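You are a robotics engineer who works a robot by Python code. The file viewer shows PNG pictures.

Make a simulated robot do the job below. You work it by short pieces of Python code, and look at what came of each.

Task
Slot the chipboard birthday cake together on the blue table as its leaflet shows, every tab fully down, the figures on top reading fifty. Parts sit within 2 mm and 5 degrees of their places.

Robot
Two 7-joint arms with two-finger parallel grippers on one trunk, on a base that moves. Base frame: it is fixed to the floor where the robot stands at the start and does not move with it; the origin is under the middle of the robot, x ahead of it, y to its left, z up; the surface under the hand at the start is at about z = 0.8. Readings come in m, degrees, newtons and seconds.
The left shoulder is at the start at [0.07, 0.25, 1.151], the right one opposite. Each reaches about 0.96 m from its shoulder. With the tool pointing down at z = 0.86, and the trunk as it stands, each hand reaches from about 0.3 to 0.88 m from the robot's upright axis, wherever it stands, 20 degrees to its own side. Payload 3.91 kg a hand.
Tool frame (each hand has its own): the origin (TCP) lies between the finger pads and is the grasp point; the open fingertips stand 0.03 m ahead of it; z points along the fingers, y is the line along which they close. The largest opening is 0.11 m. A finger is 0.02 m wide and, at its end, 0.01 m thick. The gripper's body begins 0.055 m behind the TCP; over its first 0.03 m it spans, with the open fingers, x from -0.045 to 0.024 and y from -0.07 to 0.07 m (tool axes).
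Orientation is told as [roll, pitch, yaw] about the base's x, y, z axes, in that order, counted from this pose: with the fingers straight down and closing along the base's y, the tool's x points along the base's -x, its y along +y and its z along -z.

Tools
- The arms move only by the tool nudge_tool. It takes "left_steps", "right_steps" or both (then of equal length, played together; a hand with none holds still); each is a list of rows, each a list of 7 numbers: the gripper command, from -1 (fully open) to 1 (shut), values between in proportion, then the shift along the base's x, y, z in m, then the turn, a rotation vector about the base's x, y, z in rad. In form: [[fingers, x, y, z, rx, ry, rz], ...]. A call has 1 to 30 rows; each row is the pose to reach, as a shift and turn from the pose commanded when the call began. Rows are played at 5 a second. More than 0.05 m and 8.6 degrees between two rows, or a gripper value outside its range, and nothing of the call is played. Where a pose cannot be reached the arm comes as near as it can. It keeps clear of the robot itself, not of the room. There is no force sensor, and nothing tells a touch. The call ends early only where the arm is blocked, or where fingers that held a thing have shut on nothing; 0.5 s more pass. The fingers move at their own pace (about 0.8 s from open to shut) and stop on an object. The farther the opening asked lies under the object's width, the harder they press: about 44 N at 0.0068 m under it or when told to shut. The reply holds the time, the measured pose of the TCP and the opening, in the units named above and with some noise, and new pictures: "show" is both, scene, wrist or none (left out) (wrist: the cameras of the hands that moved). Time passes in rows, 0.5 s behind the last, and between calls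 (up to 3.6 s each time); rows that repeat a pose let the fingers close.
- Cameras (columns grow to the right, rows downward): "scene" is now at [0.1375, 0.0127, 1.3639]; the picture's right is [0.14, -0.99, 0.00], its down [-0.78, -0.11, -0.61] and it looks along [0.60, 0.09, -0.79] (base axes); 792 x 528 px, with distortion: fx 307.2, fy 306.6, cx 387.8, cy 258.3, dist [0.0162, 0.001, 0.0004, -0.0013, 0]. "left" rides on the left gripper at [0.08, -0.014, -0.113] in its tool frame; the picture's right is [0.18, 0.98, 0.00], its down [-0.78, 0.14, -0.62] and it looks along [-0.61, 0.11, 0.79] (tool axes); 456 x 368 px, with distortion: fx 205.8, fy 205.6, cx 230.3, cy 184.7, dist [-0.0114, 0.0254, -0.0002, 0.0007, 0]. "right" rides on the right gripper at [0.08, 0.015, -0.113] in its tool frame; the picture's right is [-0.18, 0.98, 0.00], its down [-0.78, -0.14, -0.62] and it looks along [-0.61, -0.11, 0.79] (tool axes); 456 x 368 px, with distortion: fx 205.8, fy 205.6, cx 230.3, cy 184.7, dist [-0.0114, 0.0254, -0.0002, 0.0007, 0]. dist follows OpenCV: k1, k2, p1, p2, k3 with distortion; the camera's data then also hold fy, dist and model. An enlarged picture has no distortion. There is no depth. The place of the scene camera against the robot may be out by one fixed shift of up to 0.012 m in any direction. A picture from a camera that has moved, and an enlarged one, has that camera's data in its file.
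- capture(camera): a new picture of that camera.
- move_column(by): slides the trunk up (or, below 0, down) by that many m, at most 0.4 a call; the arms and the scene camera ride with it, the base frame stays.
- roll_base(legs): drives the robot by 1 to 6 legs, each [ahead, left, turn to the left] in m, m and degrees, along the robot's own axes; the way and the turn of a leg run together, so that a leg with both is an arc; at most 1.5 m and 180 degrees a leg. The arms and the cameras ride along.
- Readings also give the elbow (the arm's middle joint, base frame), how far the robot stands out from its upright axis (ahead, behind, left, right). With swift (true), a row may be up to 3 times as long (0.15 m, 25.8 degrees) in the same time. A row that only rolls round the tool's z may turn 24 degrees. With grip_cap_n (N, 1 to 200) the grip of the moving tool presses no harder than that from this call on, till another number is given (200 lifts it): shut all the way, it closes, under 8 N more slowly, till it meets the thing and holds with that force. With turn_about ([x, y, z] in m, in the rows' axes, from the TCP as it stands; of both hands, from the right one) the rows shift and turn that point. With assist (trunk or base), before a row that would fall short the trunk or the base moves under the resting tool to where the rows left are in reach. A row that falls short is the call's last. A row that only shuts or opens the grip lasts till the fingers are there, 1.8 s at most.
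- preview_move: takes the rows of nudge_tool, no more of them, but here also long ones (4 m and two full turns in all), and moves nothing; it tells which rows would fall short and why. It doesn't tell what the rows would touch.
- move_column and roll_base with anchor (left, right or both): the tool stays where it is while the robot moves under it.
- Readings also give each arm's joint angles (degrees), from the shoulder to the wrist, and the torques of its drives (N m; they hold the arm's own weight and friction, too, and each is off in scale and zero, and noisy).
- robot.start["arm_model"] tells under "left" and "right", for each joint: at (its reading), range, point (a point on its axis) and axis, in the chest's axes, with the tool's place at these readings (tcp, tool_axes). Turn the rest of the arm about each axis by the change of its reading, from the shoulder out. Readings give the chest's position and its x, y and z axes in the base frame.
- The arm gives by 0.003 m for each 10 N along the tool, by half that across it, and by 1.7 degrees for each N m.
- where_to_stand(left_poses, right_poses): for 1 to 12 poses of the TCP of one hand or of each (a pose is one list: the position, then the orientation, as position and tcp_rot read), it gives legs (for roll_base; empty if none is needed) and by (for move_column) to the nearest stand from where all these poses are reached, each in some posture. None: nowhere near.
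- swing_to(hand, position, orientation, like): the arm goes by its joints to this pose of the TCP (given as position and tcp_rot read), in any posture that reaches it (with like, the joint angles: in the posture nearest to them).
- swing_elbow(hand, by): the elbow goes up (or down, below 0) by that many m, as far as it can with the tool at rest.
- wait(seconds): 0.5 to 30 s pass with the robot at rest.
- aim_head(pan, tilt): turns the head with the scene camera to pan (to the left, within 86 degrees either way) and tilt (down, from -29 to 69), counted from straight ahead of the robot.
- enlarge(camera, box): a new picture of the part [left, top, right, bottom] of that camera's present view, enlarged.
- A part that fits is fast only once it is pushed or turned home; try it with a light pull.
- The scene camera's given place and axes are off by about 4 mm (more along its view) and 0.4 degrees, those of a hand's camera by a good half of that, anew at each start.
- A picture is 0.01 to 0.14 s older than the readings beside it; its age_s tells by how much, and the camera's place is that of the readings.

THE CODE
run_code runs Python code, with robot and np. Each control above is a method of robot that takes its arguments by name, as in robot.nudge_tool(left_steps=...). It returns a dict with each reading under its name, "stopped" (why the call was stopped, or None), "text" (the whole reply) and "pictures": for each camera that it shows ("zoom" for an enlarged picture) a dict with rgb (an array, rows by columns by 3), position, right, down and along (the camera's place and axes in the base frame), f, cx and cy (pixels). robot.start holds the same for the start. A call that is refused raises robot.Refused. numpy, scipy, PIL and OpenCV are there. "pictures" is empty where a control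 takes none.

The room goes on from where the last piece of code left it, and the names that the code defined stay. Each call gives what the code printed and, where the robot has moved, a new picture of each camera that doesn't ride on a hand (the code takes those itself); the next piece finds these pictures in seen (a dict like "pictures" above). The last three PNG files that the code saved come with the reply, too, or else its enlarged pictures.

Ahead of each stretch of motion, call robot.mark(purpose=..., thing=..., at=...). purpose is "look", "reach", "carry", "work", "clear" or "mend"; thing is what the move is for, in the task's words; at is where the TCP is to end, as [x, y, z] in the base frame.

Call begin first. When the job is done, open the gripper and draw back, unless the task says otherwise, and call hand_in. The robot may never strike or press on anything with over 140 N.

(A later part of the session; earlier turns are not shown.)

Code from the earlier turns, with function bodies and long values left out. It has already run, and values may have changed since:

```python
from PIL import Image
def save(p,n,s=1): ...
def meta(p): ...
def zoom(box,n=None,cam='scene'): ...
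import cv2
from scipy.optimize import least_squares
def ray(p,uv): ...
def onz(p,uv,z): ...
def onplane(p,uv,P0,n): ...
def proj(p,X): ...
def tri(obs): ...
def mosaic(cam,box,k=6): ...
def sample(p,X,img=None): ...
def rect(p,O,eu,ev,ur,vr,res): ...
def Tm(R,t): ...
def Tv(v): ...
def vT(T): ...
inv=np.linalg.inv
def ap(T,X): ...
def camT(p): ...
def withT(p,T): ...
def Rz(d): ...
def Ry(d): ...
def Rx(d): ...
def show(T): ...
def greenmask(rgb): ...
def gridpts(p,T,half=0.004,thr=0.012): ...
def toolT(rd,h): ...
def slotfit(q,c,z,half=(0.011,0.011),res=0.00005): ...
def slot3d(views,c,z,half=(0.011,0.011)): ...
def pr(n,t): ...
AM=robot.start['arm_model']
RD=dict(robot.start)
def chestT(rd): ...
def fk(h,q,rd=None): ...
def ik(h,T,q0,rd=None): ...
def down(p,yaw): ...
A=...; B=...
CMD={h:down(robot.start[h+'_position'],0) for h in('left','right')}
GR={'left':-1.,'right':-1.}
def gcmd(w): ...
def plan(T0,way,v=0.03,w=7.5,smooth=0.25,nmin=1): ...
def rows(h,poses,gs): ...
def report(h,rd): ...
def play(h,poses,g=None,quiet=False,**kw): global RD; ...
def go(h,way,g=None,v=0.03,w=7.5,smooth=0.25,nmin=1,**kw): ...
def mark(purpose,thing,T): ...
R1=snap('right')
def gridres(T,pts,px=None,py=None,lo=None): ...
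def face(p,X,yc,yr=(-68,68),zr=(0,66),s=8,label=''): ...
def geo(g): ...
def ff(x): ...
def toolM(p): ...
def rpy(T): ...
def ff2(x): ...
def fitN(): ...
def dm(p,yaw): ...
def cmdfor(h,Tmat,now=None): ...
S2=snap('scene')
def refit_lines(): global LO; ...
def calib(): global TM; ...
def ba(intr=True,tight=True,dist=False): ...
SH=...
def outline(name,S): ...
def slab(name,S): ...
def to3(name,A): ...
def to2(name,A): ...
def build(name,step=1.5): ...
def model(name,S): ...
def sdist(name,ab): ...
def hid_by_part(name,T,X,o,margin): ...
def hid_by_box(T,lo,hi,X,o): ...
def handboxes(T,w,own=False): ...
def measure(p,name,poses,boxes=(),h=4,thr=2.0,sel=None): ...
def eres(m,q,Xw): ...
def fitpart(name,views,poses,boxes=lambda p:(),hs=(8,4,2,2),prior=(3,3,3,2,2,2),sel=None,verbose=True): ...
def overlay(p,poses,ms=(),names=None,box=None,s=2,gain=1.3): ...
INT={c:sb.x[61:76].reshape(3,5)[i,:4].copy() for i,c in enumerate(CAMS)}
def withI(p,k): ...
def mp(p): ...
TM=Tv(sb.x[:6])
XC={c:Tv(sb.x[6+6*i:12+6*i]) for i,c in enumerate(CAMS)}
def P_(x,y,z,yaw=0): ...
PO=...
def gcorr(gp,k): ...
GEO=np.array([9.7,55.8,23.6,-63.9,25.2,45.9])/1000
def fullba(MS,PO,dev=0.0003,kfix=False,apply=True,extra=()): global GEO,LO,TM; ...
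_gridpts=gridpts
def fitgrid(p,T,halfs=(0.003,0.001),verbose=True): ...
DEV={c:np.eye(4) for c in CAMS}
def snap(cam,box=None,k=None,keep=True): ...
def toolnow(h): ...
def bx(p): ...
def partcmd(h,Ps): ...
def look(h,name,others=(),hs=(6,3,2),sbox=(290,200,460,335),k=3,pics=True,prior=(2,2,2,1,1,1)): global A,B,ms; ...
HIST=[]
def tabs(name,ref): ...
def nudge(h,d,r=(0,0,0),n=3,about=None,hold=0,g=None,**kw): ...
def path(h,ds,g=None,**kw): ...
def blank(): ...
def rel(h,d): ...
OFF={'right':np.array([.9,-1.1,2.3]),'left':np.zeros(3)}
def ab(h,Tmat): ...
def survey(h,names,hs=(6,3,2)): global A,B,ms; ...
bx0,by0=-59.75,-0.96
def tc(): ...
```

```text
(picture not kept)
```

```python
path('right',[(0,0,-2.5),(0,0,-5.5),(0,0,-7.5),(0,0,-8.2)])
look('right','purple',['pink','base'],pics=2);tabs('purple','base');tc()
```

```text
t 36.7 right pos [0.5145, 0.0906, 0.8716] rot [-0.1, 0.1, 2.2] w 0.0022 | meas-cmd mm [-0.7 -0.7  3.5] | stopped None
   q [81.1, 6.8, -92.7, 92.1, -99.1, 86.6, -96.4] tq [19.21, -0.61, 5.73, 0.1, -0.38, -0.2, -0.01]
right grid n 216 sd 0.030 off the arm reading [-1.08  0.15 -0.64  1.59  0.28 -1.74]
scene grid n 466 sd 0.022 off the arm reading [ 0.33  0.58  0.14  0.4  -0.72 -0.75]
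purple [-59.48  -1.35   7.72  -0.03   0.17  90.01] sd [0.02 0.03 0.11 0.04 0.02 0.02] [('right', 165, 0.19), ('scene', 105, 0.21)]
   slip in hand [-0.02 -0.03 -0.03 -0.05  0.02 -0.01] tool [-41.19  -1.16  60.26  -0.07   0.09  -0.03]
pink [-59.65  -1.09   8.06  -0.06   0.03   0.02] sd [0.01 0.01 0.03 0.03 0.02 0.01] [('right', 418, 0.13), ('scene', 78, 0.15)]
base [-59.56  -1.17   7.96   0.01   0.07  -0.16] sd [0.01 0.01 0.02 0.03 0.02 0.03] [('right', 139, 0.25), ('scene', 115, 0.2)]
   tab tips off their slots (x,y,height) [[0.07, -0.28, -7.23], [0.07, -0.11, -7.24]]
   true-cmd [ 1.38 -1.19  5.46  0.21  0.16 -0.03]
at 37 s; pictures: scene, a.png, b.png
```

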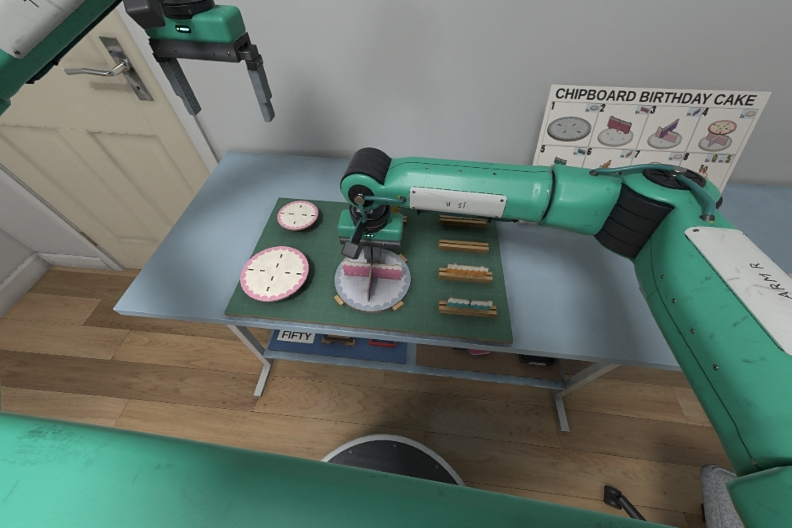

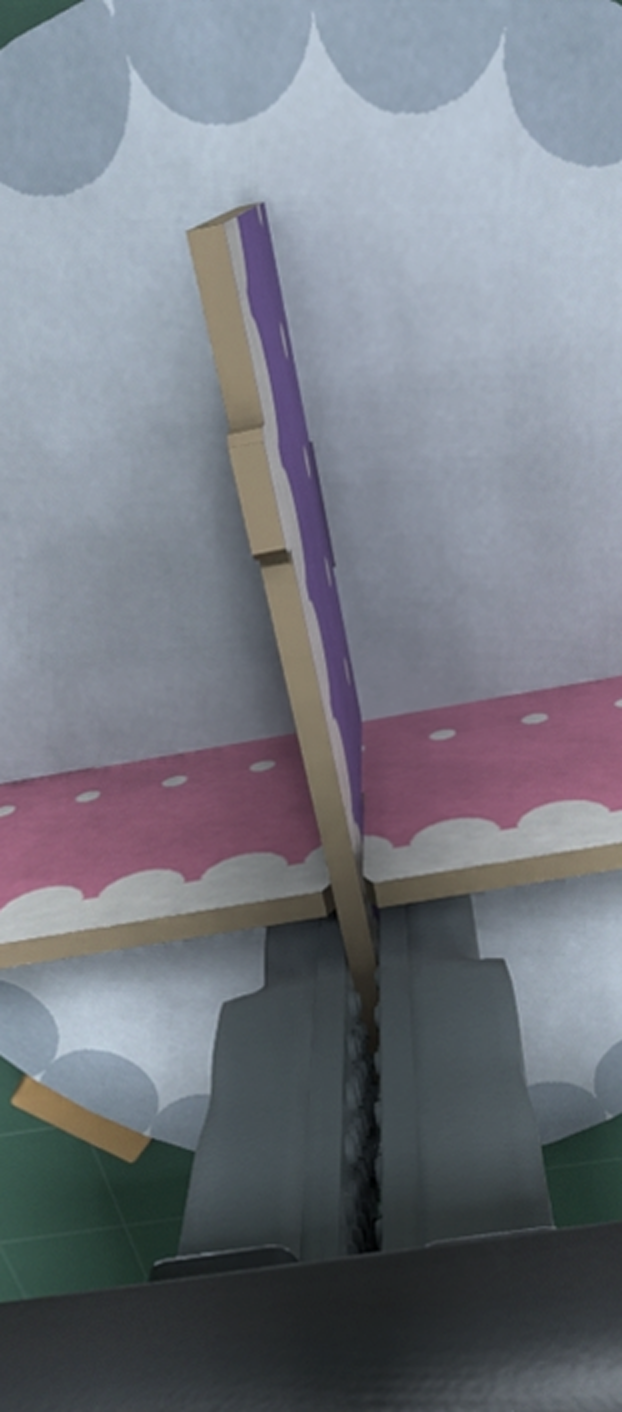

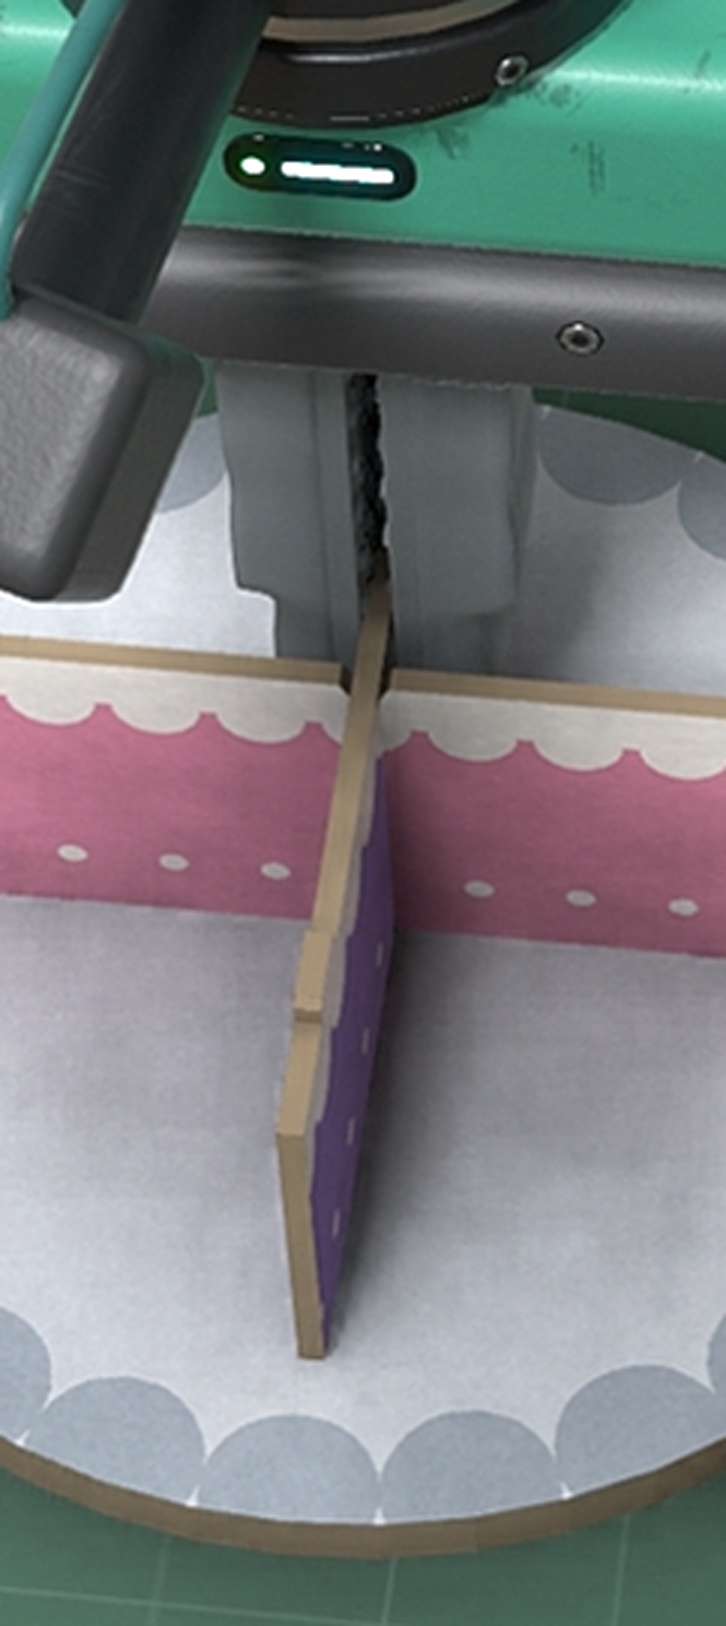

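```python
def planeof(p,u1,u2):
    o,d=ray(mp(p),[u1,u2]);n=np.cross(d[0],d[1]);return n/np.linalg.norm(n),o
for nm,a,b in(('table edge',planeof(R1,(535,0),(690,700)),planeof(S2,(300,845),(1400,955))),):
    M=np.array([a[0],b[0],[0,1,0]]);print(nm,np.linalg.solve(M,[a[0]@a[1],b[0]@b[1],-.15]))
print('table edge from above',onz(mp(R1),[(535,0),(600,290),(690,700)],-.008))
print('mat lower edge',onplane(mp(S2),[(70,773),(1760,941)],[-.170,0,0],[1,0,0]))
print('stand',onz(mp(S2),[(480,275),(510,279),(545,268),(565,248)],0))
RA=np.array([[0,-1,0],[0,0,-1],[1,0,0.]]).T;RB=np.array([[0,1,0],[0,0,1],[1,0,0.]]).T
OFF['right']=np.array([1.,-.7,2.5])
for nm,RR in(('A',RA),('B',RB)):
    way=[TM@Tm(RR,np.array(p)/1000) for p in([-205,214,70],[-200,214,32],[-157,214,32],[-157,214,75],[-132,19,100],[-132,19,58])]
    print(nm,robot.preview_move(left_steps=rows('left',way,[0]*len(way)))['text'])
    q=np.array(RD['left_joint angles'])
    for i,T in enumerate(plan(CMD['left'],way)):
        q,e=ik('left',T,q)
        if i%4==3: print(q.round(0),round(e,1),fk('left',q)[1][[3,5]].round(3).tolist())
```

```text
table edge [-0.1809 -0.15   -0.0216]
table edge from above [[-0.177  -0.0942 -0.008 ]
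 [-0.1791 -0.1716 -0.008 ]
 [-0.1863 -0.3984 -0.008 ]]
mat lower edge [[-0.17    0.2761 -0.0075]
 [-0.17   -0.2785 -0.0078]]
stand [[0.0561 0.1995 0.    ]
 [0.0553 0.1869 0.    ]
 [0.0626 0.1744 0.    ]
 [0.0742 0.1692 0.    ]]
A left hand would fall short: row 1, 2, 3, 4, 5, 6 (row 1: joint 4 at its end (1 is at the shoulder); short by 0.166 m and 58.0 degrees; another posture of the arm reaches the last pose; with assist the robot looks for a place from which the rows are in reach)
[  84.   64.  -62.  115.  -87.   94. -117.] 0.0 [[0.258, 0.604, 1.139], [0.489, 0.346, 1.274]]
[  70.   84.  -65.  137. -106.   58.  -92.] 0.0 [[0.128, 0.647, 1.139], [0.369, 0.367, 1.174]]
[ 125.   99. -147.  144. -164.   32.  -47.] 22.5 [[0.038, 0.648, 1.109], [0.289, 0.382, 1.044]]
[ 117.  138. -147.  144. -164.    6.  -63.] 84.2 [[-0.184, 0.524, 1.004], [0.172, 0.428, 0.964]]
[ 120.  147. -147.  144. -143.    8.  -82.] 99.6 [[-0.209, 0.477, 0.973], [0.158, 0.428, 0.956]]
[ 128.  147. -147.  144. -118.   14. -105.] 146.4 [[-0.181, 0.477, 0.936], [0.184, 0.428, 0.971]]
[ 133.  147. -147.  144. -101.   22. -120.] 234.3 [[-0.158, 0.477, 0.912], [0.202, 0.427, 0.983]]
B left hand would fall short: row 1, 2, 3, 4, 5, 6 (row 1: joint 4 at its end (1 is at the shoulder); short by 0.183 m and 62.0 degrees; another posture of the arm reaches the last pose; with assist the robot looks for a place from which the rows are in reach)
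[  90.   57.  -70.  118. -100.  110. -137.] 0.0 [[0.304, 0.575, 1.158], [0.486, 0.273, 1.271]]
[  84.   63.  -81.  141. -130.  106. -141.] 0.0 [[0.267, 0.599, 1.135], [0.363, 0.242, 1.166]]
[ 111.   41. -147.  144. -164.  102. -114.] 50.7 [[0.365, 0.503, 1.246], [0.309, 0.219, 1.015]]
[ 102.   24. -147.  144. -164.  115. -117.] 80.5 [[0.434, 0.403, 1.213], [0.27, 0.17, 0.977]]
[ 102.   22. -147.  144. -164.  115. -120.] 103.0 [[0.438, 0.392, 1.215], [0.268, 0.165, 0.977]]
[ 107.   12. -147.  144. -164.  115. -117.] 76.7 [[0.451, 0.325, 1.248], [0.265, 0.139, 0.987]]
[ 104.   -1. -147.  135. -164.  115. -114.] 51.9 [[0.461, 0.236, 1.232], [0.274, 0.089, 0.948]]
at 37 s; pictures: scene
```

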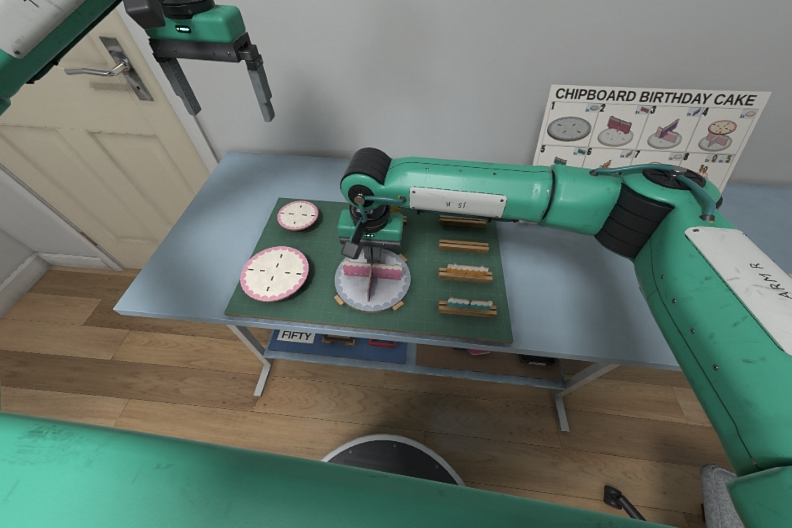

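```python
def shifted(T,d): T=T.copy();T[:3,3]+=d;return T
for d in([0,0,0],[.12,0,0],[.18,0,0],[0,0,-.12],[.1,0,-.08],[.18,0,.08]):
  for nm,RR in(('A',RA),('B',RB)):
    way=[shifted(TM@Tm(RR,np.array(p)/1000),d) for p in([-190,214,85],[-195,214,32],[-157,214,32],[-157,214,75],[-132,19,100],[-132,19,58],[-175,19,58])]
    print(d,nm,robot.preview_move(left_steps=rows('left',way,[0]*len(way)))['text'][:230])
rng=np.random.default_rng(0);rg=np.array(AM['left']['range'])
for nm,RR in(('A',RA),('B',RB)):
  for p in([-157,214,32],[-132,19,58]):
    T=shifted(TM@Tm(RR,np.array(p)/1000),[.12,0,0]);S=[]
    for i in range(30):
        q,e=ik('left',T,rng.uniform(rg[:,0],rg[:,1]))
        if e<.5: S.append(np.r_[q.round(0),fk('left',q)[1][3].round(2)])
    S=np.array(S);print(nm,p);print(S[np.lexsort((S[:,9],np.sign(S[:,5])))][::2])
```

```text
[0, 0, 0] A left hand would fall short: row 1, 2, 3, 4, 5, 6, 7 (row 1: joint 4 at its end (1 is at the shoulder); short by 0.151 m and 56.0 degrees; another posture of the arm reaches the last pose; with assist the robot looks for a place fr
[0, 0, 0] B left hand would fall short: row 1, 2, 3, 4, 5, 6, 7 (row 1: joint 4 at its end (1 is at the shoulder); short by 0.167 m and 60.0 degrees; another posture of the arm reaches the last pose; with assist the robot looks for a place fr
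[0.12, 0, 0] A left hand would fall short: row 1, 5, 6, 7 (row 1: joint 5 at its end (1 is at the shoulder); short by 0.084 m and 39.0 degrees; another posture of the arm reaches the last pose; with assist the robot looks for a place from which 
[0.12, 0, 0] B left hand would fall short: row 1, 2, 3, 4, 5, 6, 7 (row 1: joint 3, 5 at its end (1 is at the shoulder); short by 0.08 m and 37.0 degrees; another posture of the arm reaches the last pose; with assist the robot looks for a place 
[0.18, 0, 0] A left hand would fall short: row 5, 6, 7 (row 5: the arm would meet the robot's body; short by 0.168 m and 0.0 degrees; another posture of the arm reaches the last pose; with assist the robot looks for a place from which the rows a
[0.18, 0, 0] B left hand would fall short: row 1, 2, 3, 4, 5, 6, 7 (row 1: joint 3, 5 at its end (1 is at the shoulder); short by 0.072 m and 35.0 degrees; another posture of the arm reaches the last pose; with assist the robot looks for a place
[0, 0, -0.12] A left hand would fall short: row 1, 5 (row 1: joint 4, 5 at its end (1 is at the shoulder); short by 0.176 m and 51.0 degrees; another posture of the arm reaches the last pose; with assist the robot looks for a place from which the
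[0, 0, -0.12] B left hand would fall short: row 1, 2, 3, 4, 5, 6, 7 (row 1: joint 4 at its end (1 is at the shoulder); short by 0.206 m and 58.0 degrees; another posture of the arm reaches the last pose; with assist the robot looks for a place fr
[0.1, 0, -0.08] A left hand would fall short: row 1, 5, 6, 7 (row 1: joint 5 at its end (1 is at the shoulder); short by 0.126 m and 44.0 degrees; another posture of the arm reaches the last pose; with assist the robot looks for a place from which 
[0.1, 0, -0.08] B left hand would fall short: row 1, 2, 3, 4, 5, 6, 7 (row 1: joint 3, 5 at its end (1 is at the shoulder); short by 0.12 m and 42.0 degrees; another posture of the arm reaches the last pose; with assist the robot looks for a place 
[0.18, 0, 0.08] A left hand would fall short: row 5, 6, 7 (row 5: the arm would meet the robot's body; short by 0.195 m and 0.0 degrees; the last pose is in reach with the trunk moved by 0.05 m; with assist the robot looks for a place from which th
[0.18, 0, 0.08] B left hand would fall short: row 1, 2, 3, 4, 5, 6, 7 (row 1: joint 3, 5 at its end (1 is at the shoulder); short by 0.042 m and 29.0 degrees; the last pose is in reach with the trunk moved by 0.05 m; with assist the robot looks for
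A [-157, 214, 32]
[[ -19.      6.      4.    124.     -2.    -15.     98.     -0.04    0.29    0.77]
 [ -12.    -23.     24.    124.     54.    -33.     24.      0.01    0.1     0.78]
 [ -15.     37.    -18.    124.    -55.    -35.    172.      0.01    0.49    0.83]
 [  38.     64.    -88.    124.    -54.    -72.   -157.      0.19    0.6     1.  ]
 [  57.     63.   -111.    124.    -51.    -80.   -151.      0.23    0.6     1.04]
 [ -18.      0.      7.    124.   -164.     16.   -103.     -0.04    0.26    0.76]
 [ -18.      0.      7.    124.   -164.     16.   -103.     -0.04    0.26    0.76]
 [ -15.    -14.     17.    124.   -134.     25.   -143.     -0.01    0.16    0.77]
 [ -12.    -23.     24.    124.   -126.     33.   -156.      0.01    0.1     0.78]
 [ -19.     16.     -3.    124.    148.     19.    -45.     -0.04    0.36    0.78]
 [  10.     60.    -55.    124.    123.     61.     14.      0.12    0.59    0.94]]
A [-132, 19, 58]
[[  -8.     -1.    -25.    119.    -56.    -33.    137.      0.03    0.24    0.75]
 [   9.     22.    -47.    119.    -57.    -58.    160.      0.14    0.39    0.78]
 [  25.     32.    -67.    119.    -52.    -74.    172.      0.23    0.45    0.84]
 [  94.      9.   -147.    119.     -4.   -112.   -125.      0.47    0.31    1.16]
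 [  -9.     -2.    -24.    119.    125.     31.    -45.      0.03    0.23    0.75]
 [ -14.    -17.    -14.    119.    140.     19.    -71.     -0.      0.13    0.77]
 [  24.     31.    -65.    119.    128.     73.     -9.      0.22    0.44    0.83]
 [  58.     34.   -104.    119.    142.     95.     13.      0.36    0.46    0.97]
 [  64.     32.   -111.    119.    145.     99.     18.      0.38    0.45    0.99]]
B [-157, 214, 32]
[[ -17.     -5.     10.    124.     30.    -18.   -120.     -0.03    0.22    0.76]
 [ -19.     13.     -1.    124.    -25.    -17.    -54.     -0.04    0.34    0.78]
 [ -19.     17.     -3.    124.    -35.    -19.    -42.     -0.03    0.37    0.78]
 [ -13.     41.    -22.    124.    -56.    -39.     -4.      0.02    0.51    0.85]
 [  13.     61.    -58.    124.    -56.    -62.     15.      0.13    0.59    0.95]
 [  26.     63.    -74.    124.    -55.    -68.     20.      0.16    0.6     0.98]
 [  38.     64.    -87.    124.    -54.    -72.     23.      0.19    0.6     1.  ]
 [  46.     64.    -98.    124.    -53.    -76.     26.      0.21    0.6     1.02]
 [  53.     63.   -106.    124.    -52.    -78.     28.      0.22    0.6     1.03]
 [ -19.     12.      0.    124.    159.     17.    121.     -0.04    0.33    0.77]
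 [ -13.    -19.     21.    124.   -129.     29.     29.     -0.      0.13    0.78]
 [ -12.    -23.     24.    124.   -126.     33.     24.      0.01    0.1     0.78]]
B [-132, 19, 58]
[[  -9.     -2.    -24.    119.    -55.    -31.    -45.      0.03    0.23    0.75]
 [ -10.     -5.    -22.    119.    -54.    -29.    -48.      0.02    0.21    0.76]
 [ -15.    -23.    -10.    119.    -24.    -15.    -92.     -0.01    0.09    0.79]
 [  18.     28.    -58.    119.    -54.    -67.    -13.      0.19    0.43    0.81]
 [  39.     35.    -83.    119.    -47.    -83.      0.      0.29    0.46    0.89]
 [  94.      9.   -147.    119.     -4.   -112.     55.      0.47    0.31    1.16]
 [ -15.    -21.    -11.    119.    151.     16.     95.     -0.01    0.1     0.79]
 [  51.     35.    -96.    119.    138.     91.   -172.      0.33    0.46    0.94]]
at 37 s; pictures: scene
```

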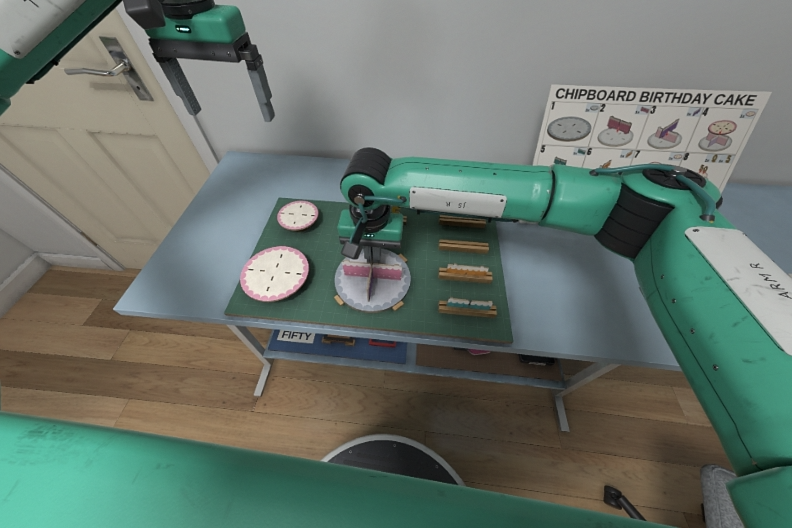

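```python
rd2=dict(RD);rd2['chest position']=list(np.array(RD['chest position'])+[0,0,.08])
q0=np.array(RD['left_joint angles'])
HP=np.array([[x,y,z] for x in(-.045,.024) for y in(-.07,.07) for z in(-.055,-.12)]+[[0,y,.03] for y in(-.065,.065)]+[[.11,y,-.11] for y in(-.04,.02)])
for pre in([-205,214,90],[-205,214,130]):
    T=TM@Tm(RB,np.array(pre)/1000);q1,e=ik('left',T,np.array([-10,45,-45,128,-45,-55,0.]),rd2);print(q1.round(0),e,fk('left',q1,rd2)[1][3])
    for f in np.linspace(0,1,11):
        Tf,P=fk('left',q0+(q1-q0)*f,rd2);X=ap(inv(TM)@Tf,HP)*1000;print(round(f,1),((inv(TM)@Tf)[:3,3]*1000).round(0),'lowest',X[X[:,2].argmin()].round(0),'max x,y',X[:,:2].max(0).round(0),'elbow',P[3].round(2))
q=q1
for p in([-205,214,32],[-157,214,32],[-157,214,75],[-132,19,85],[-132,19,58],[-175,19,58]):
    q,e=ik('left',TM@Tm(RB,np.array(p)/1000),q,rd2);print(p,q.round(0),round(e,2),fk('left',q,rd2)[1][[3,5]].round(2).tolist())
```

```text
[-24.  63. -46. 134. -81. -68.  21.] 0.0010632026715052575 [0.003  0.5988 1.0446]
0.0 [ 23. 220. 409.] lowest [ 25. 285. 379.] max x,y [ 70. 291.] elbow [0.33 0.55 1.25]
0.1 [ 35. 169. 325.] lowest [ 23. 223. 279.] max x,y [ 91. 275.] elbow [0.33 0.56 1.2 ]
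0.2 [ 32. 122. 256.] lowest [  4. 157. 200.] max x,y [100. 253.] elbow [0.31 0.56 1.15]
0.3 [ 18.  83. 205.] lowest [-24.  92. 147.] max x,y [ 92. 222.] elbow [0.28 0.57 1.11]
0.4 [ -2.  57. 168.] lowest [-53.  37. 122.] max x,y [ 67. 186.] elbow [0.25 0.57 1.07]
0.5 [-25.  46. 143.] lowest [-105.   92.  106.] max x,y [ 46. 189.] elbow [0.21 0.58 1.05]
0.6 [-49.  52. 127.] lowest [-28. 140.  84.] max x,y [ 21. 194.] elbow [0.17 0.58 1.03]
0.7 [-77.  75. 114.] lowest [-88. 144.  43.] max x,y [-16. 212.] elbow [0.12 0.59 1.02]
0.8 [-110.  112.  103.] lowest [-205.  183.   18.] max x,y [-62. 264.] elbow [0.08 0.59 1.02]
0.9 [-152.  160.   95.] lowest [-270.  173.   10.] max x,y [-116.  303.] elbow [0.04 0.59 1.03]
1.0 [-205.  214.   90.] lowest [-260.  169.   20.] max x,y [-175.  324.] elbow [0.   0.6  1.04]
[-25.  66. -43. 140. -77. -69.  17.] 0.0011351140086213185 [0.0081 0.6097 1.0645]
0.0 [ 23. 220. 409.] lowest [ 25. 285. 379.] max x,y [ 70. 291.] elbow [0.33 0.55 1.25]
0.1 [ 32. 169. 326.] lowest [ 20. 223. 280.] max x,y [ 87. 275.] elbow [0.33 0.56 1.2 ]
0.2 [ 24. 121. 260.] lowest [ -2. 156. 203.] max x,y [ 92. 253.] elbow [0.31 0.56 1.15]
0.3 [  7.  82. 213.] lowest [-34.  91. 155.] max x,y [ 81. 222.] elbow [0.28 0.57 1.11]
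0.4 [-15.  56. 182.] lowest [-66.  36. 134.] max x,y [ 54. 186.] elbow [0.24 0.58 1.08]
0.5 [-39.  45. 163.] lowest [-117.   92.  122.] max x,y [ 31. 187.] elbow [0.2  0.58 1.05]
0.6 [-64.  51. 152.] lowest [-39. 138. 109.] max x,y [  7. 193.] elbow [0.16 0.59 1.04]
0.7 [-89.  75. 145.] lowest [-98. 143.  73.] max x,y [-27. 214.] elbow [0.12 0.59 1.03]
0.8 [-120.  112.  139.] lowest [-212.  183.   51.] max x,y [-70. 265.] elbow [0.08 0.6  1.03]
0.9 [-157.  160.  133.] lowest [-274.  174.   47.] max x,y [-120.  303.] elbow [0.04 0.6  1.05]
1.0 [-205.  214.  130.] lowest [-260.  169.   60.] max x,y [-175.  324.] elbow [0.01 0.61 1.06]
[-205, 214, 32] [-22.  58. -48. 124. -86. -67.  27.] 0.0 [[-0.0, 0.58, 1.02], [0.15, 0.29, 0.85]]
[-157, 214, 32] [-17.  56. -46. 122. -81. -62.  25.] 0.0 [[0.01, 0.57, 1.0], [0.2, 0.29, 0.85]]
[-157, 214, 75] [-17.  59. -45. 129. -76. -63.  20.] 0.0 [[0.02, 0.59, 1.02], [0.2, 0.29, 0.89]]
[-132, 19, 85] [ -4.  28. -56. 123. -75. -64.  -8.] 0.0 [[0.06, 0.42, 0.87], [0.24, 0.1, 0.9]]
[-132, 19, 58] [ -4.  28. -57. 119. -77. -63.  -4.] 0.0 [[0.05, 0.42, 0.87], [0.24, 0.1, 0.87]]
[-175, 19, 58] [ -9.  29. -60. 122. -82. -66.  -3.] 0.0 [[0.03, 0.43, 0.88], [0.19, 0.1, 0.87]]
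at 37 s; pictures: none, as the robot has not moved
```

```python
park=TM@dm([-50,-160,200],0)
mark('clear','purple wall',park)
play('right',[rel('right',(0,0,1.5))]*2,[gcmd(.022)]*2)
assert RD['right_gripper_width']>.018
z0={h:RD[h+'_position'][2] for h in CMD}
rd=robot.move_column(by=0.08);RD.update(rd);print(rd['text'])
for h in CMD: CMD[h][2,3]+=.08
def play2(pl,pr_,gl=None,gr=None):
    n=max(len(pl),len(pr_));P={'left':pl+[pl[-1]]*(n-len(pl)),'right':pr_+[pr_[-1]]*(n-len(pr_))};Gs={}
    for h,g in(('left',gl),('right',gr)): Gs[h]=np.full(n,GR[h]) if g is None else (np.array(list(g)+[g[-1]]*(n-len(g))) if np.ndim(g) else np.linspace(GR[h],g,n+1)[1:])
    rd=robot.nudge_tool(left_steps=rows('left',P['left'],Gs['left']),right_steps=rows('right',P['right'],Gs['right']));RD.update(rd)
    for h in P: CMD[h]=P[h][-1].copy();GR[h]=float(Gs[h][-1]);report(h,rd)
    if rd['stopped']: print(rd['text'])
    return rd
play2([CMD['left']],plan(CMD['right'],[park],v=.035),gl=gcmd(.03))
PO['purple'][2,3]=.008
survey('right',['purple','pink','base'],hs=(3,2));save(A,'a.png');save(B,'b.png')
```

```text
t 37.4 right pos [0.5148, 0.091, 0.87] rot [-0.2, 0.1, 2.2] w 0.0223 | meas-cmd mm [-0.4 -0.3  0.4] | stopped None
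   q [81.0, 6.7, -92.8, 92.1, -99.2, 86.6, -96.3] tq [23.97, -0.52, 9.15, 1.55, -0.12, -0.01, 0.05]
t: 39.0
left_position: [0.5767, 0.3144, 1.2197]
left_tcp_rot: [-0.1, 0.2, 0.0]
left_gripper_width: 0.1101
left_joint angles: [93.4, 51.1, -66.9, 97.7, -84.1, 115.0, -131.6]
left_joint torques: [30.44, -1.13, 9.69, -0.2, 0.27, 0.07, 0.11]
left_elbow: [0.3363, 0.5493, 1.2555]
right_position: [0.5162, 0.0913, 0.9499]
right_tcp_rot: [-0.2, 0.1, 2.2]
right_gripper_width: 0.0223
right_joint angles: [81.7, 6.7, -93.3, 92.1, -98.5, 86.1, -96.2]
right_joint torques: [24.37, -0.31, 9.68, 1.41, 0.05, 0.07, 0.12]
right_elbow: [0.4652, -0.2794, 1.1698]
trunk travel left (down, up): [-0.666, 0.274]
robot x, y, heading: [-0.0, 0.0021, -0.2]
stands out: [0.635, 0.29, 0.635, 0.333]
chest position: [0.0053, 0.0015, 1.2286]
chest axes: [[1.0, 0.0, -0.0045], [0.0, 1.0, -0.0015], [0.0045, 0.0015, 1.0]]
head pan, tilt: [8.3, 52.1]
t 41.5 left pos [0.5751, 0.3121, 1.2218] rot [-0.1, 0.0, 0.0] w 0.0301 | meas-cmd mm [-1.5 -2.   2.7] | stopped None
   q [93.5, 51.1, -66.8, 98.0, -83.9, 115.2, -131.4] tq [29.58, -0.14, 8.86, 0.18, 0.17, -0.1, -0.05]
t 41.5 right pos [0.5126, -0.0705, 1.0121] rot [-0.1, 0.1, 2.2] w 0.0223 | meas-cmd mm [-1.4 -1.7 -1.2] | stopped None
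   q [86.5, 29.9, -89.7, 110.1, -93.5, 89.8, -101.9] tq [22.14, 0.49, 8.94, 0.59, -0.07, -0.01, 0.04]
right grid n 414 sd 0.042 off the arm reading [-0.63  0.95  0.33  0.75 -0.08  0.2 ]
scene grid n 569 sd 0.022 off the arm reading [ 0.43  0.26  0.32  0.07 -0.85 -0.71]
purple [-59.47  -1.39   8.09  -0.06   0.17  90.04] sd [0.02 0.02 0.03 0.03 0.02 0.01] [('right', 365, 0.13), ('scene', 293, 0.12)]
pink [-59.63  -1.08   8.04   0.08   0.08   0.11] sd [0.02 0.02 0.03 0.03 0.02 0.01] [('right', 408, 0.15), ('scene', 369, 0.12)]
base [-59.57  -1.2    8.     0.06   0.07  -0.14] sd [0.03 0.02 0.05 0.03 0.02 0.04] [('right', 132, 0.17), ('scene', 172, 0.18)]
tool [ -49.11 -161.73  201.31   -0.09    0.15   -0.02] true-cmd [ 0.89 -1.73  1.31 -0.09  0.15 -0.02]
at 42 s; pictures: scene, a.png, b.png
```

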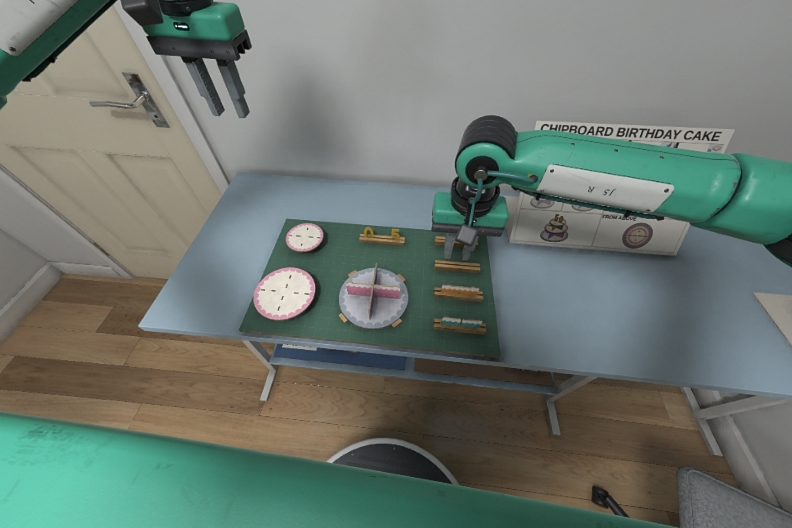

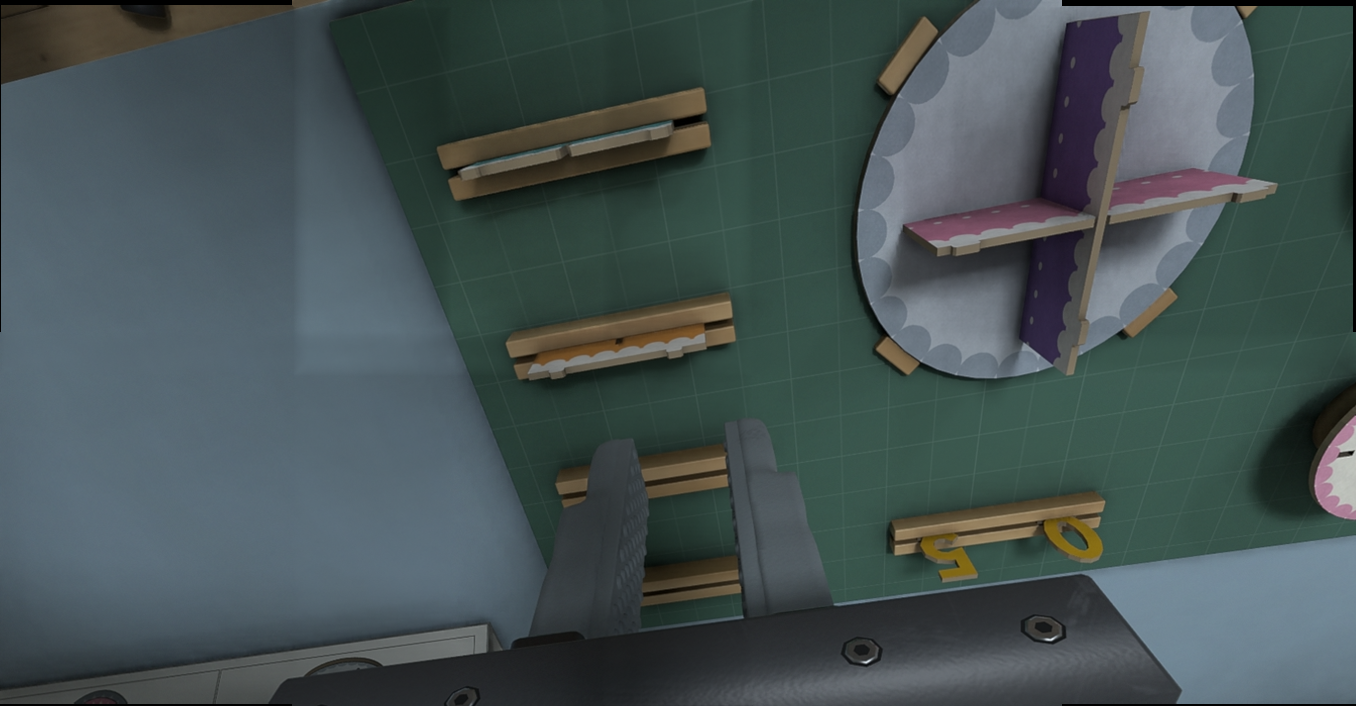

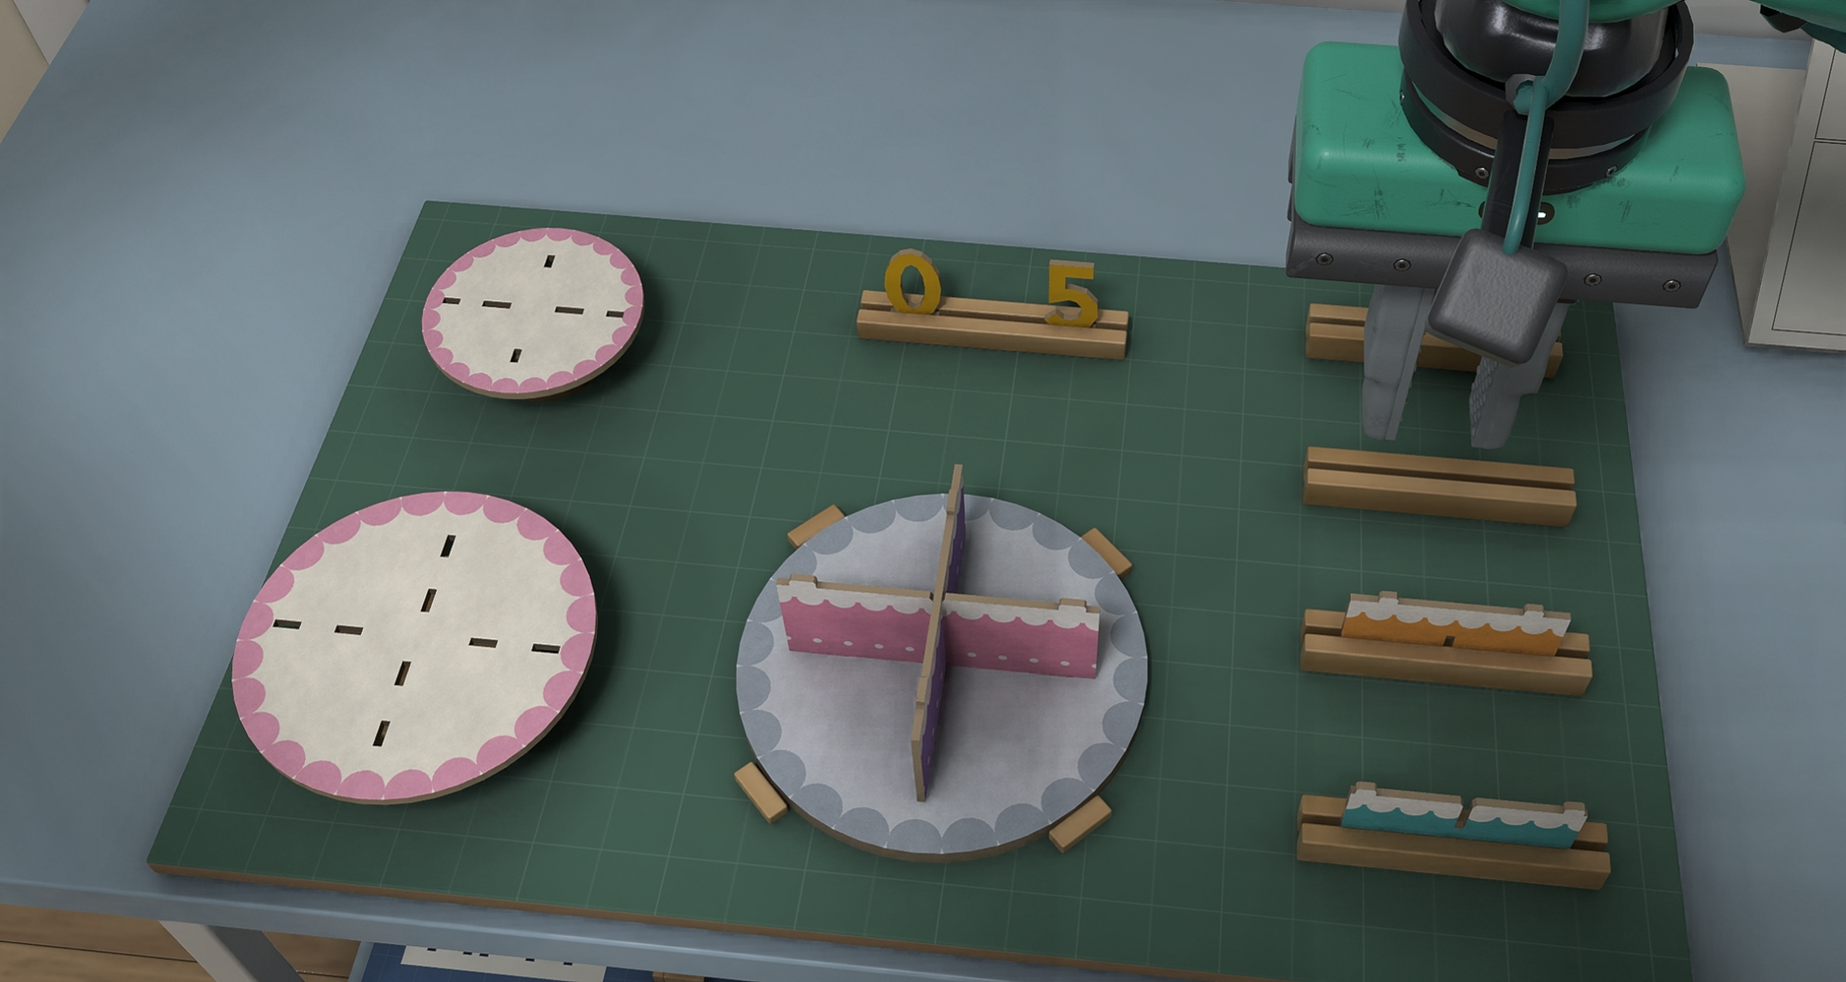

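```python
LF3=mosaic('scene',[510,205,690,258]);save(LF3,'c.png',1.5)
RPARK=A
T=TM@Tm(RB,np.array([-205,214,125])/1000);q1,e=ik('left',T,np.array([-15,55,-45,135,-65,-60,10.]));print(q1,e,rpy(T))
mark('reach','large disc',TM@Tm(RB,np.array([-157,214,32])/1000))
rd=robot.swing_to(hand='left',position=[float(v) for v in T[:3,3]],orientation=[float(v) for v in rpy(T)[3:]],like=[float(v) for v in q1]);RD.update(rd);CMD['left']=T;print(rd['text'])
way=[TM@Tm(RB,np.array(p)/1000) for p in([-200,214,32],[-157,214,32],[-157,214,75],[-132,19,85],[-132,19,58],[-175,19,58])]
print(robot.preview_move(left_steps=rows('left',way,[0]*len(way)))['text'])
A=snap('left');print(rpy(toolM(A)));Image.fromarray(np.rot90(A['rgb'])).save('a.png')
```

```text
[-24.4452  65.8873 -44.4475 139.413  -77.8854 -69.8435  17.8834] 0.0005505210796674653 [344.51 298.83 938.35  89.99  -0.   -87.76]
t: 46.8
left_position: [0.3434, 0.2979, 0.94]
left_tcp_rot: [89.8, 0.1, -87.6]
left_gripper_width: 0.0301
left_joint angles: [-26.3, 65.1, -42.8, 139.7, -78.4, -69.3, 17.3]
left_joint torques: [0.92, 13.95, 3.22, 11.08, -0.63, -0.22, -0.07]
left_elbow: [0.0025, 0.6076, 1.0627]
right_position: [0.5127, -0.0702, 1.0121]
right_tcp_rot: [-0.1, 0.1, 2.2]
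right_gripper_width: 0.0223
right_joint angles: [86.5, 29.8, -89.8, 109.8, -93.5, 89.7, -102.2]
right_joint torques: [22.23, 0.3, 9.38, 0.57, -0.05, 0.01, 0.03]
right_elbow: [0.4235, -0.4318, 1.2042]
trunk travel left (down, up): [-0.666, 0.274]
robot x, y, heading: [-0.0, 0.0021, -0.2]
stands out: [0.559, 0.29, 0.688, 0.495]
chest position: [0.0038, 0.0016, 1.2302]
chest axes: [[1.0, 0.0, -0.0025], [0.0, 1.0, -0.0009], [0.0025, 0.0009, 1.0]]
head pan, tilt: [8.3, 52.1]
every row is in reach
left grid n 61 sd 0.030 off the arm reading [ 2.14  2.52 -3.71  1.8  -0.03 -1.55]
[-213.47  213.61  127.18   90.01    0.01  -89.63]
at 47 s; pictures: scene, c.png, a.png
```

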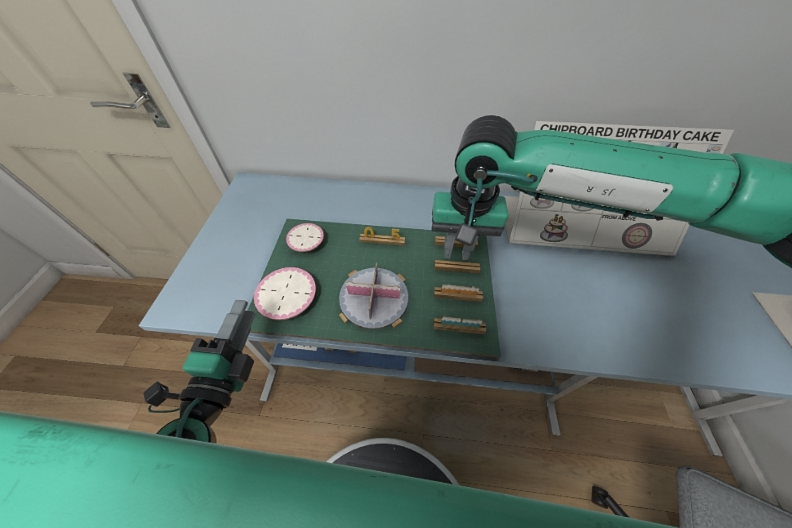

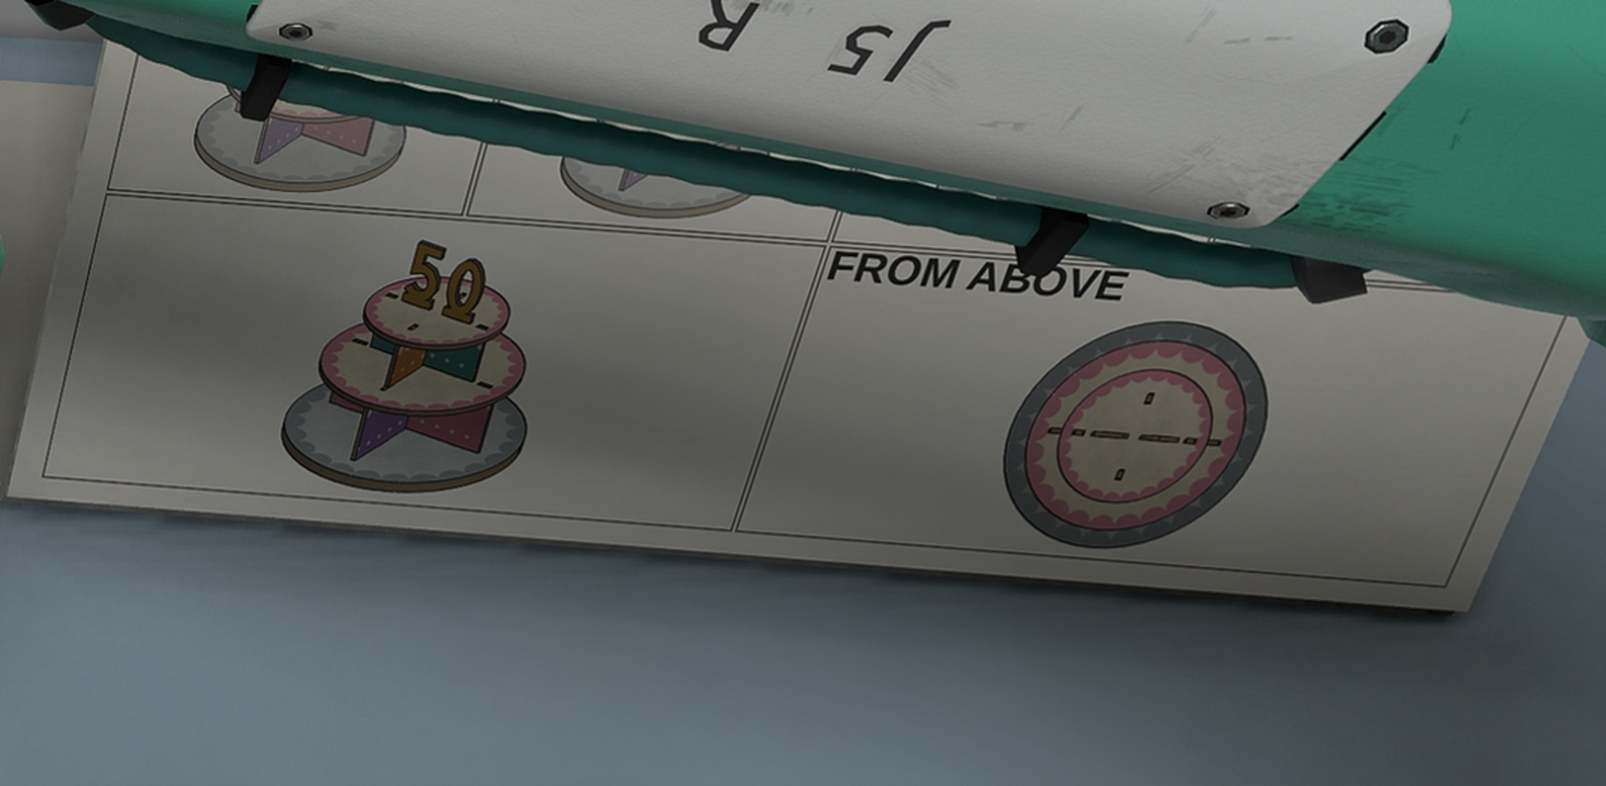

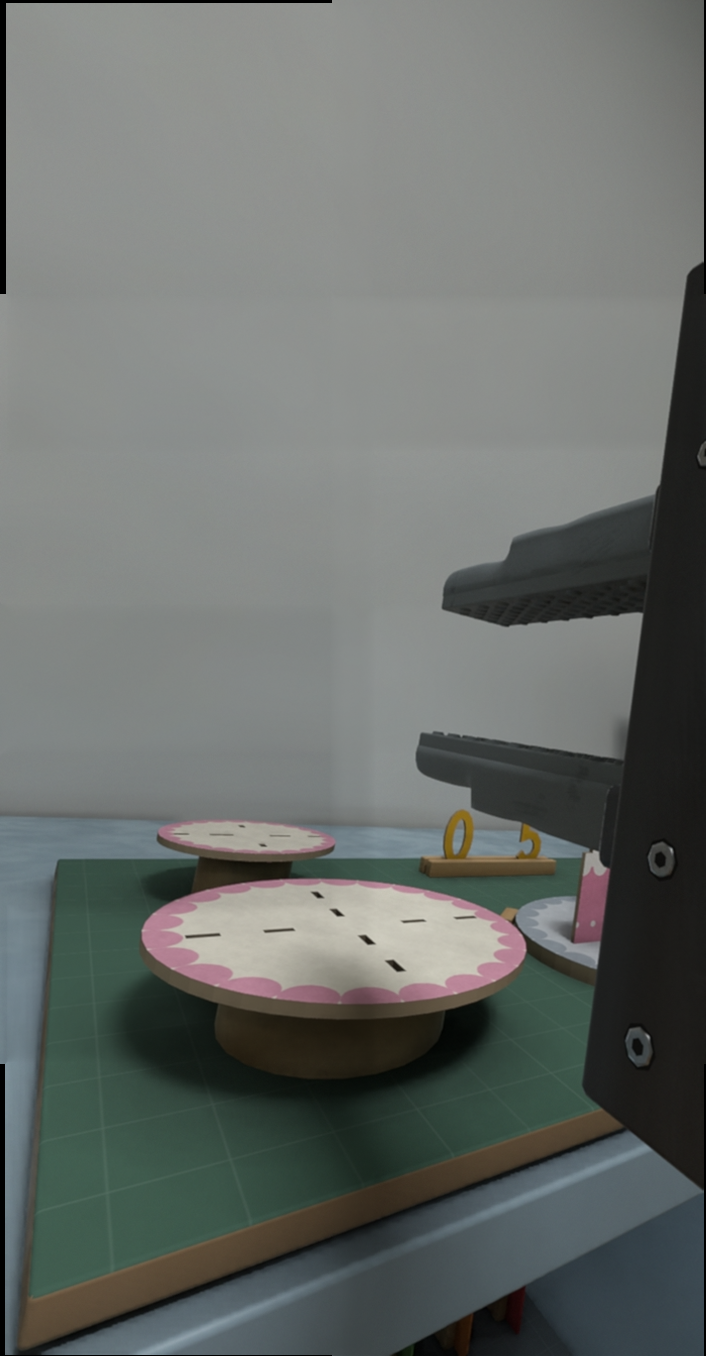

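```python
def locate(p,names,hs=(16,8,4,2),grid=True,prior=(.003,.003),verbose=True):
    T0=p['Tmat'].copy();v=np.zeros(6);k=INT[p['cam']];q=withI(p,k);XW={n:ap(PO[n],model(n,SH)[0]) for n in names};ps=np.repeat(prior,3);pc=np.zeros((0,4))
    for h in hs:
        if p['cam']!='scene': p['tools'][p['cam']]=toolM(p)
        ms=[measure(p,n,PO,bx(p),h) for n in names]
        if grid and h<=4:
            pts=_gridpts(dict(q),p['Tmat'],.0015)
            if len(pts): pts[:,2]=(pts[:,2]*q['f']+q['cx']-p['cx'])/p['f'];pts[:,3]=(pts[:,3]*q['f']+q['cy']-p['cy'])/p['f'];pc=gcorr(pts,k);p['gp']=pts
        s=least_squares(lambda v:np.concatenate([eres(m,withT(q,T0@Tv(v)),XW[m['name']])/.3 for m in ms]+[gridres(T0@Tv(v),pc)/.06,np.tile(v/ps/3,9)]),v,x_scale=1e-3,loss='cauchy',f_scale=max(1.2,h*.6));v=s.x;p['Tmat']=T0@Tv(v)
    DEV[p['cam']]=p['Tmat']@inv(inv(TM)@camT(p)@XC[p['cam']])
    if p['cam']!='scene': p['tools'][p['cam']]=toolM(p)
    if verbose: print('located',p['cam'],(v*1000).round(2),'sd',(np.sqrt(np.diag(np.linalg.pinv(s.jac.T@s.jac)))*1000).round(2),'grid',len(pc),[(m['name'],len(m['idx']),round(float(1.48*np.median(abs(eres(m,mp(p),XW[m['name']])))),2)) for m in ms if len(m['idx'])])
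    return ms
L1=A;ms=locate(L1,['big','small','pink','base']);print(rpy(toolM(L1)))
H_,W_=L1['rgb'].shape[:2];unrot=lambda uv:[(W_-1-v,u) for u,v in uv]
P=onz(mp(L1),unrot([(217,1037),(250,1065),(325,1078),(400,1062),(440,1030)]),0);print(np.linalg.norm(P[:,:2]-PO['big'][:2,3],axis=1))
print(onplane(mp(L1),unrot([(100,1322),(600,1140)]),[-.170,0,0],[1,0,0]),onz(mp(L1),unrot([(200,1325),(640,1155)]),-.008))
SBOX=[190,200,525,365]
_snap=snap
def snap(cam,box=None,k=None,keep=True): return _snap(cam,box or (SBOX if cam=='scene' else None),k,keep)
B=snap('scene');im=B['rgb'].copy();g=geo(GEO);w=RD['left_gripper_width']
for X in [[sx*.0097,sy*(w/2+.0009),.03] for sx in(1,-1) for sy in(1,-1)]:
    u=proj(mp(B),ap(toolM(L1),X));cv2.circle(im,tuple(int(round(v)) for v in u),2,(255,0,0),-1)
Image.fromarray(im[450:900,50:600]).resize((1100,900),Image.LANCZOS).save('a.png')
```

```text
located left [ 0.26 -5.21  6.47 -0.41 -1.05 -1.07] sd [0.04 0.04 0.03 0.11 0.1  0.11] grid 95 [('big', 303, 0.45), ('small', 254, 0.45), ('pink', 52, 0.35), ('base', 54, 0.32)]
[-205.2   213.7   127.28   89.93    0.    -89.67]
[0.0395 0.0396 0.0396 0.038  0.0394]
[[-0.17    0.267  -0.0091]
 [-0.17    0.1352 -0.0104]] [[-0.1807  0.2516 -0.008 ]
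 [-0.1838  0.1315 -0.008 ]]
scene grid n 565 sd 0.027 off the arm reading [ 0.19  0.67  0.18  0.61 -0.61 -0.8 ]
at 47 s; pictures: a.png
```

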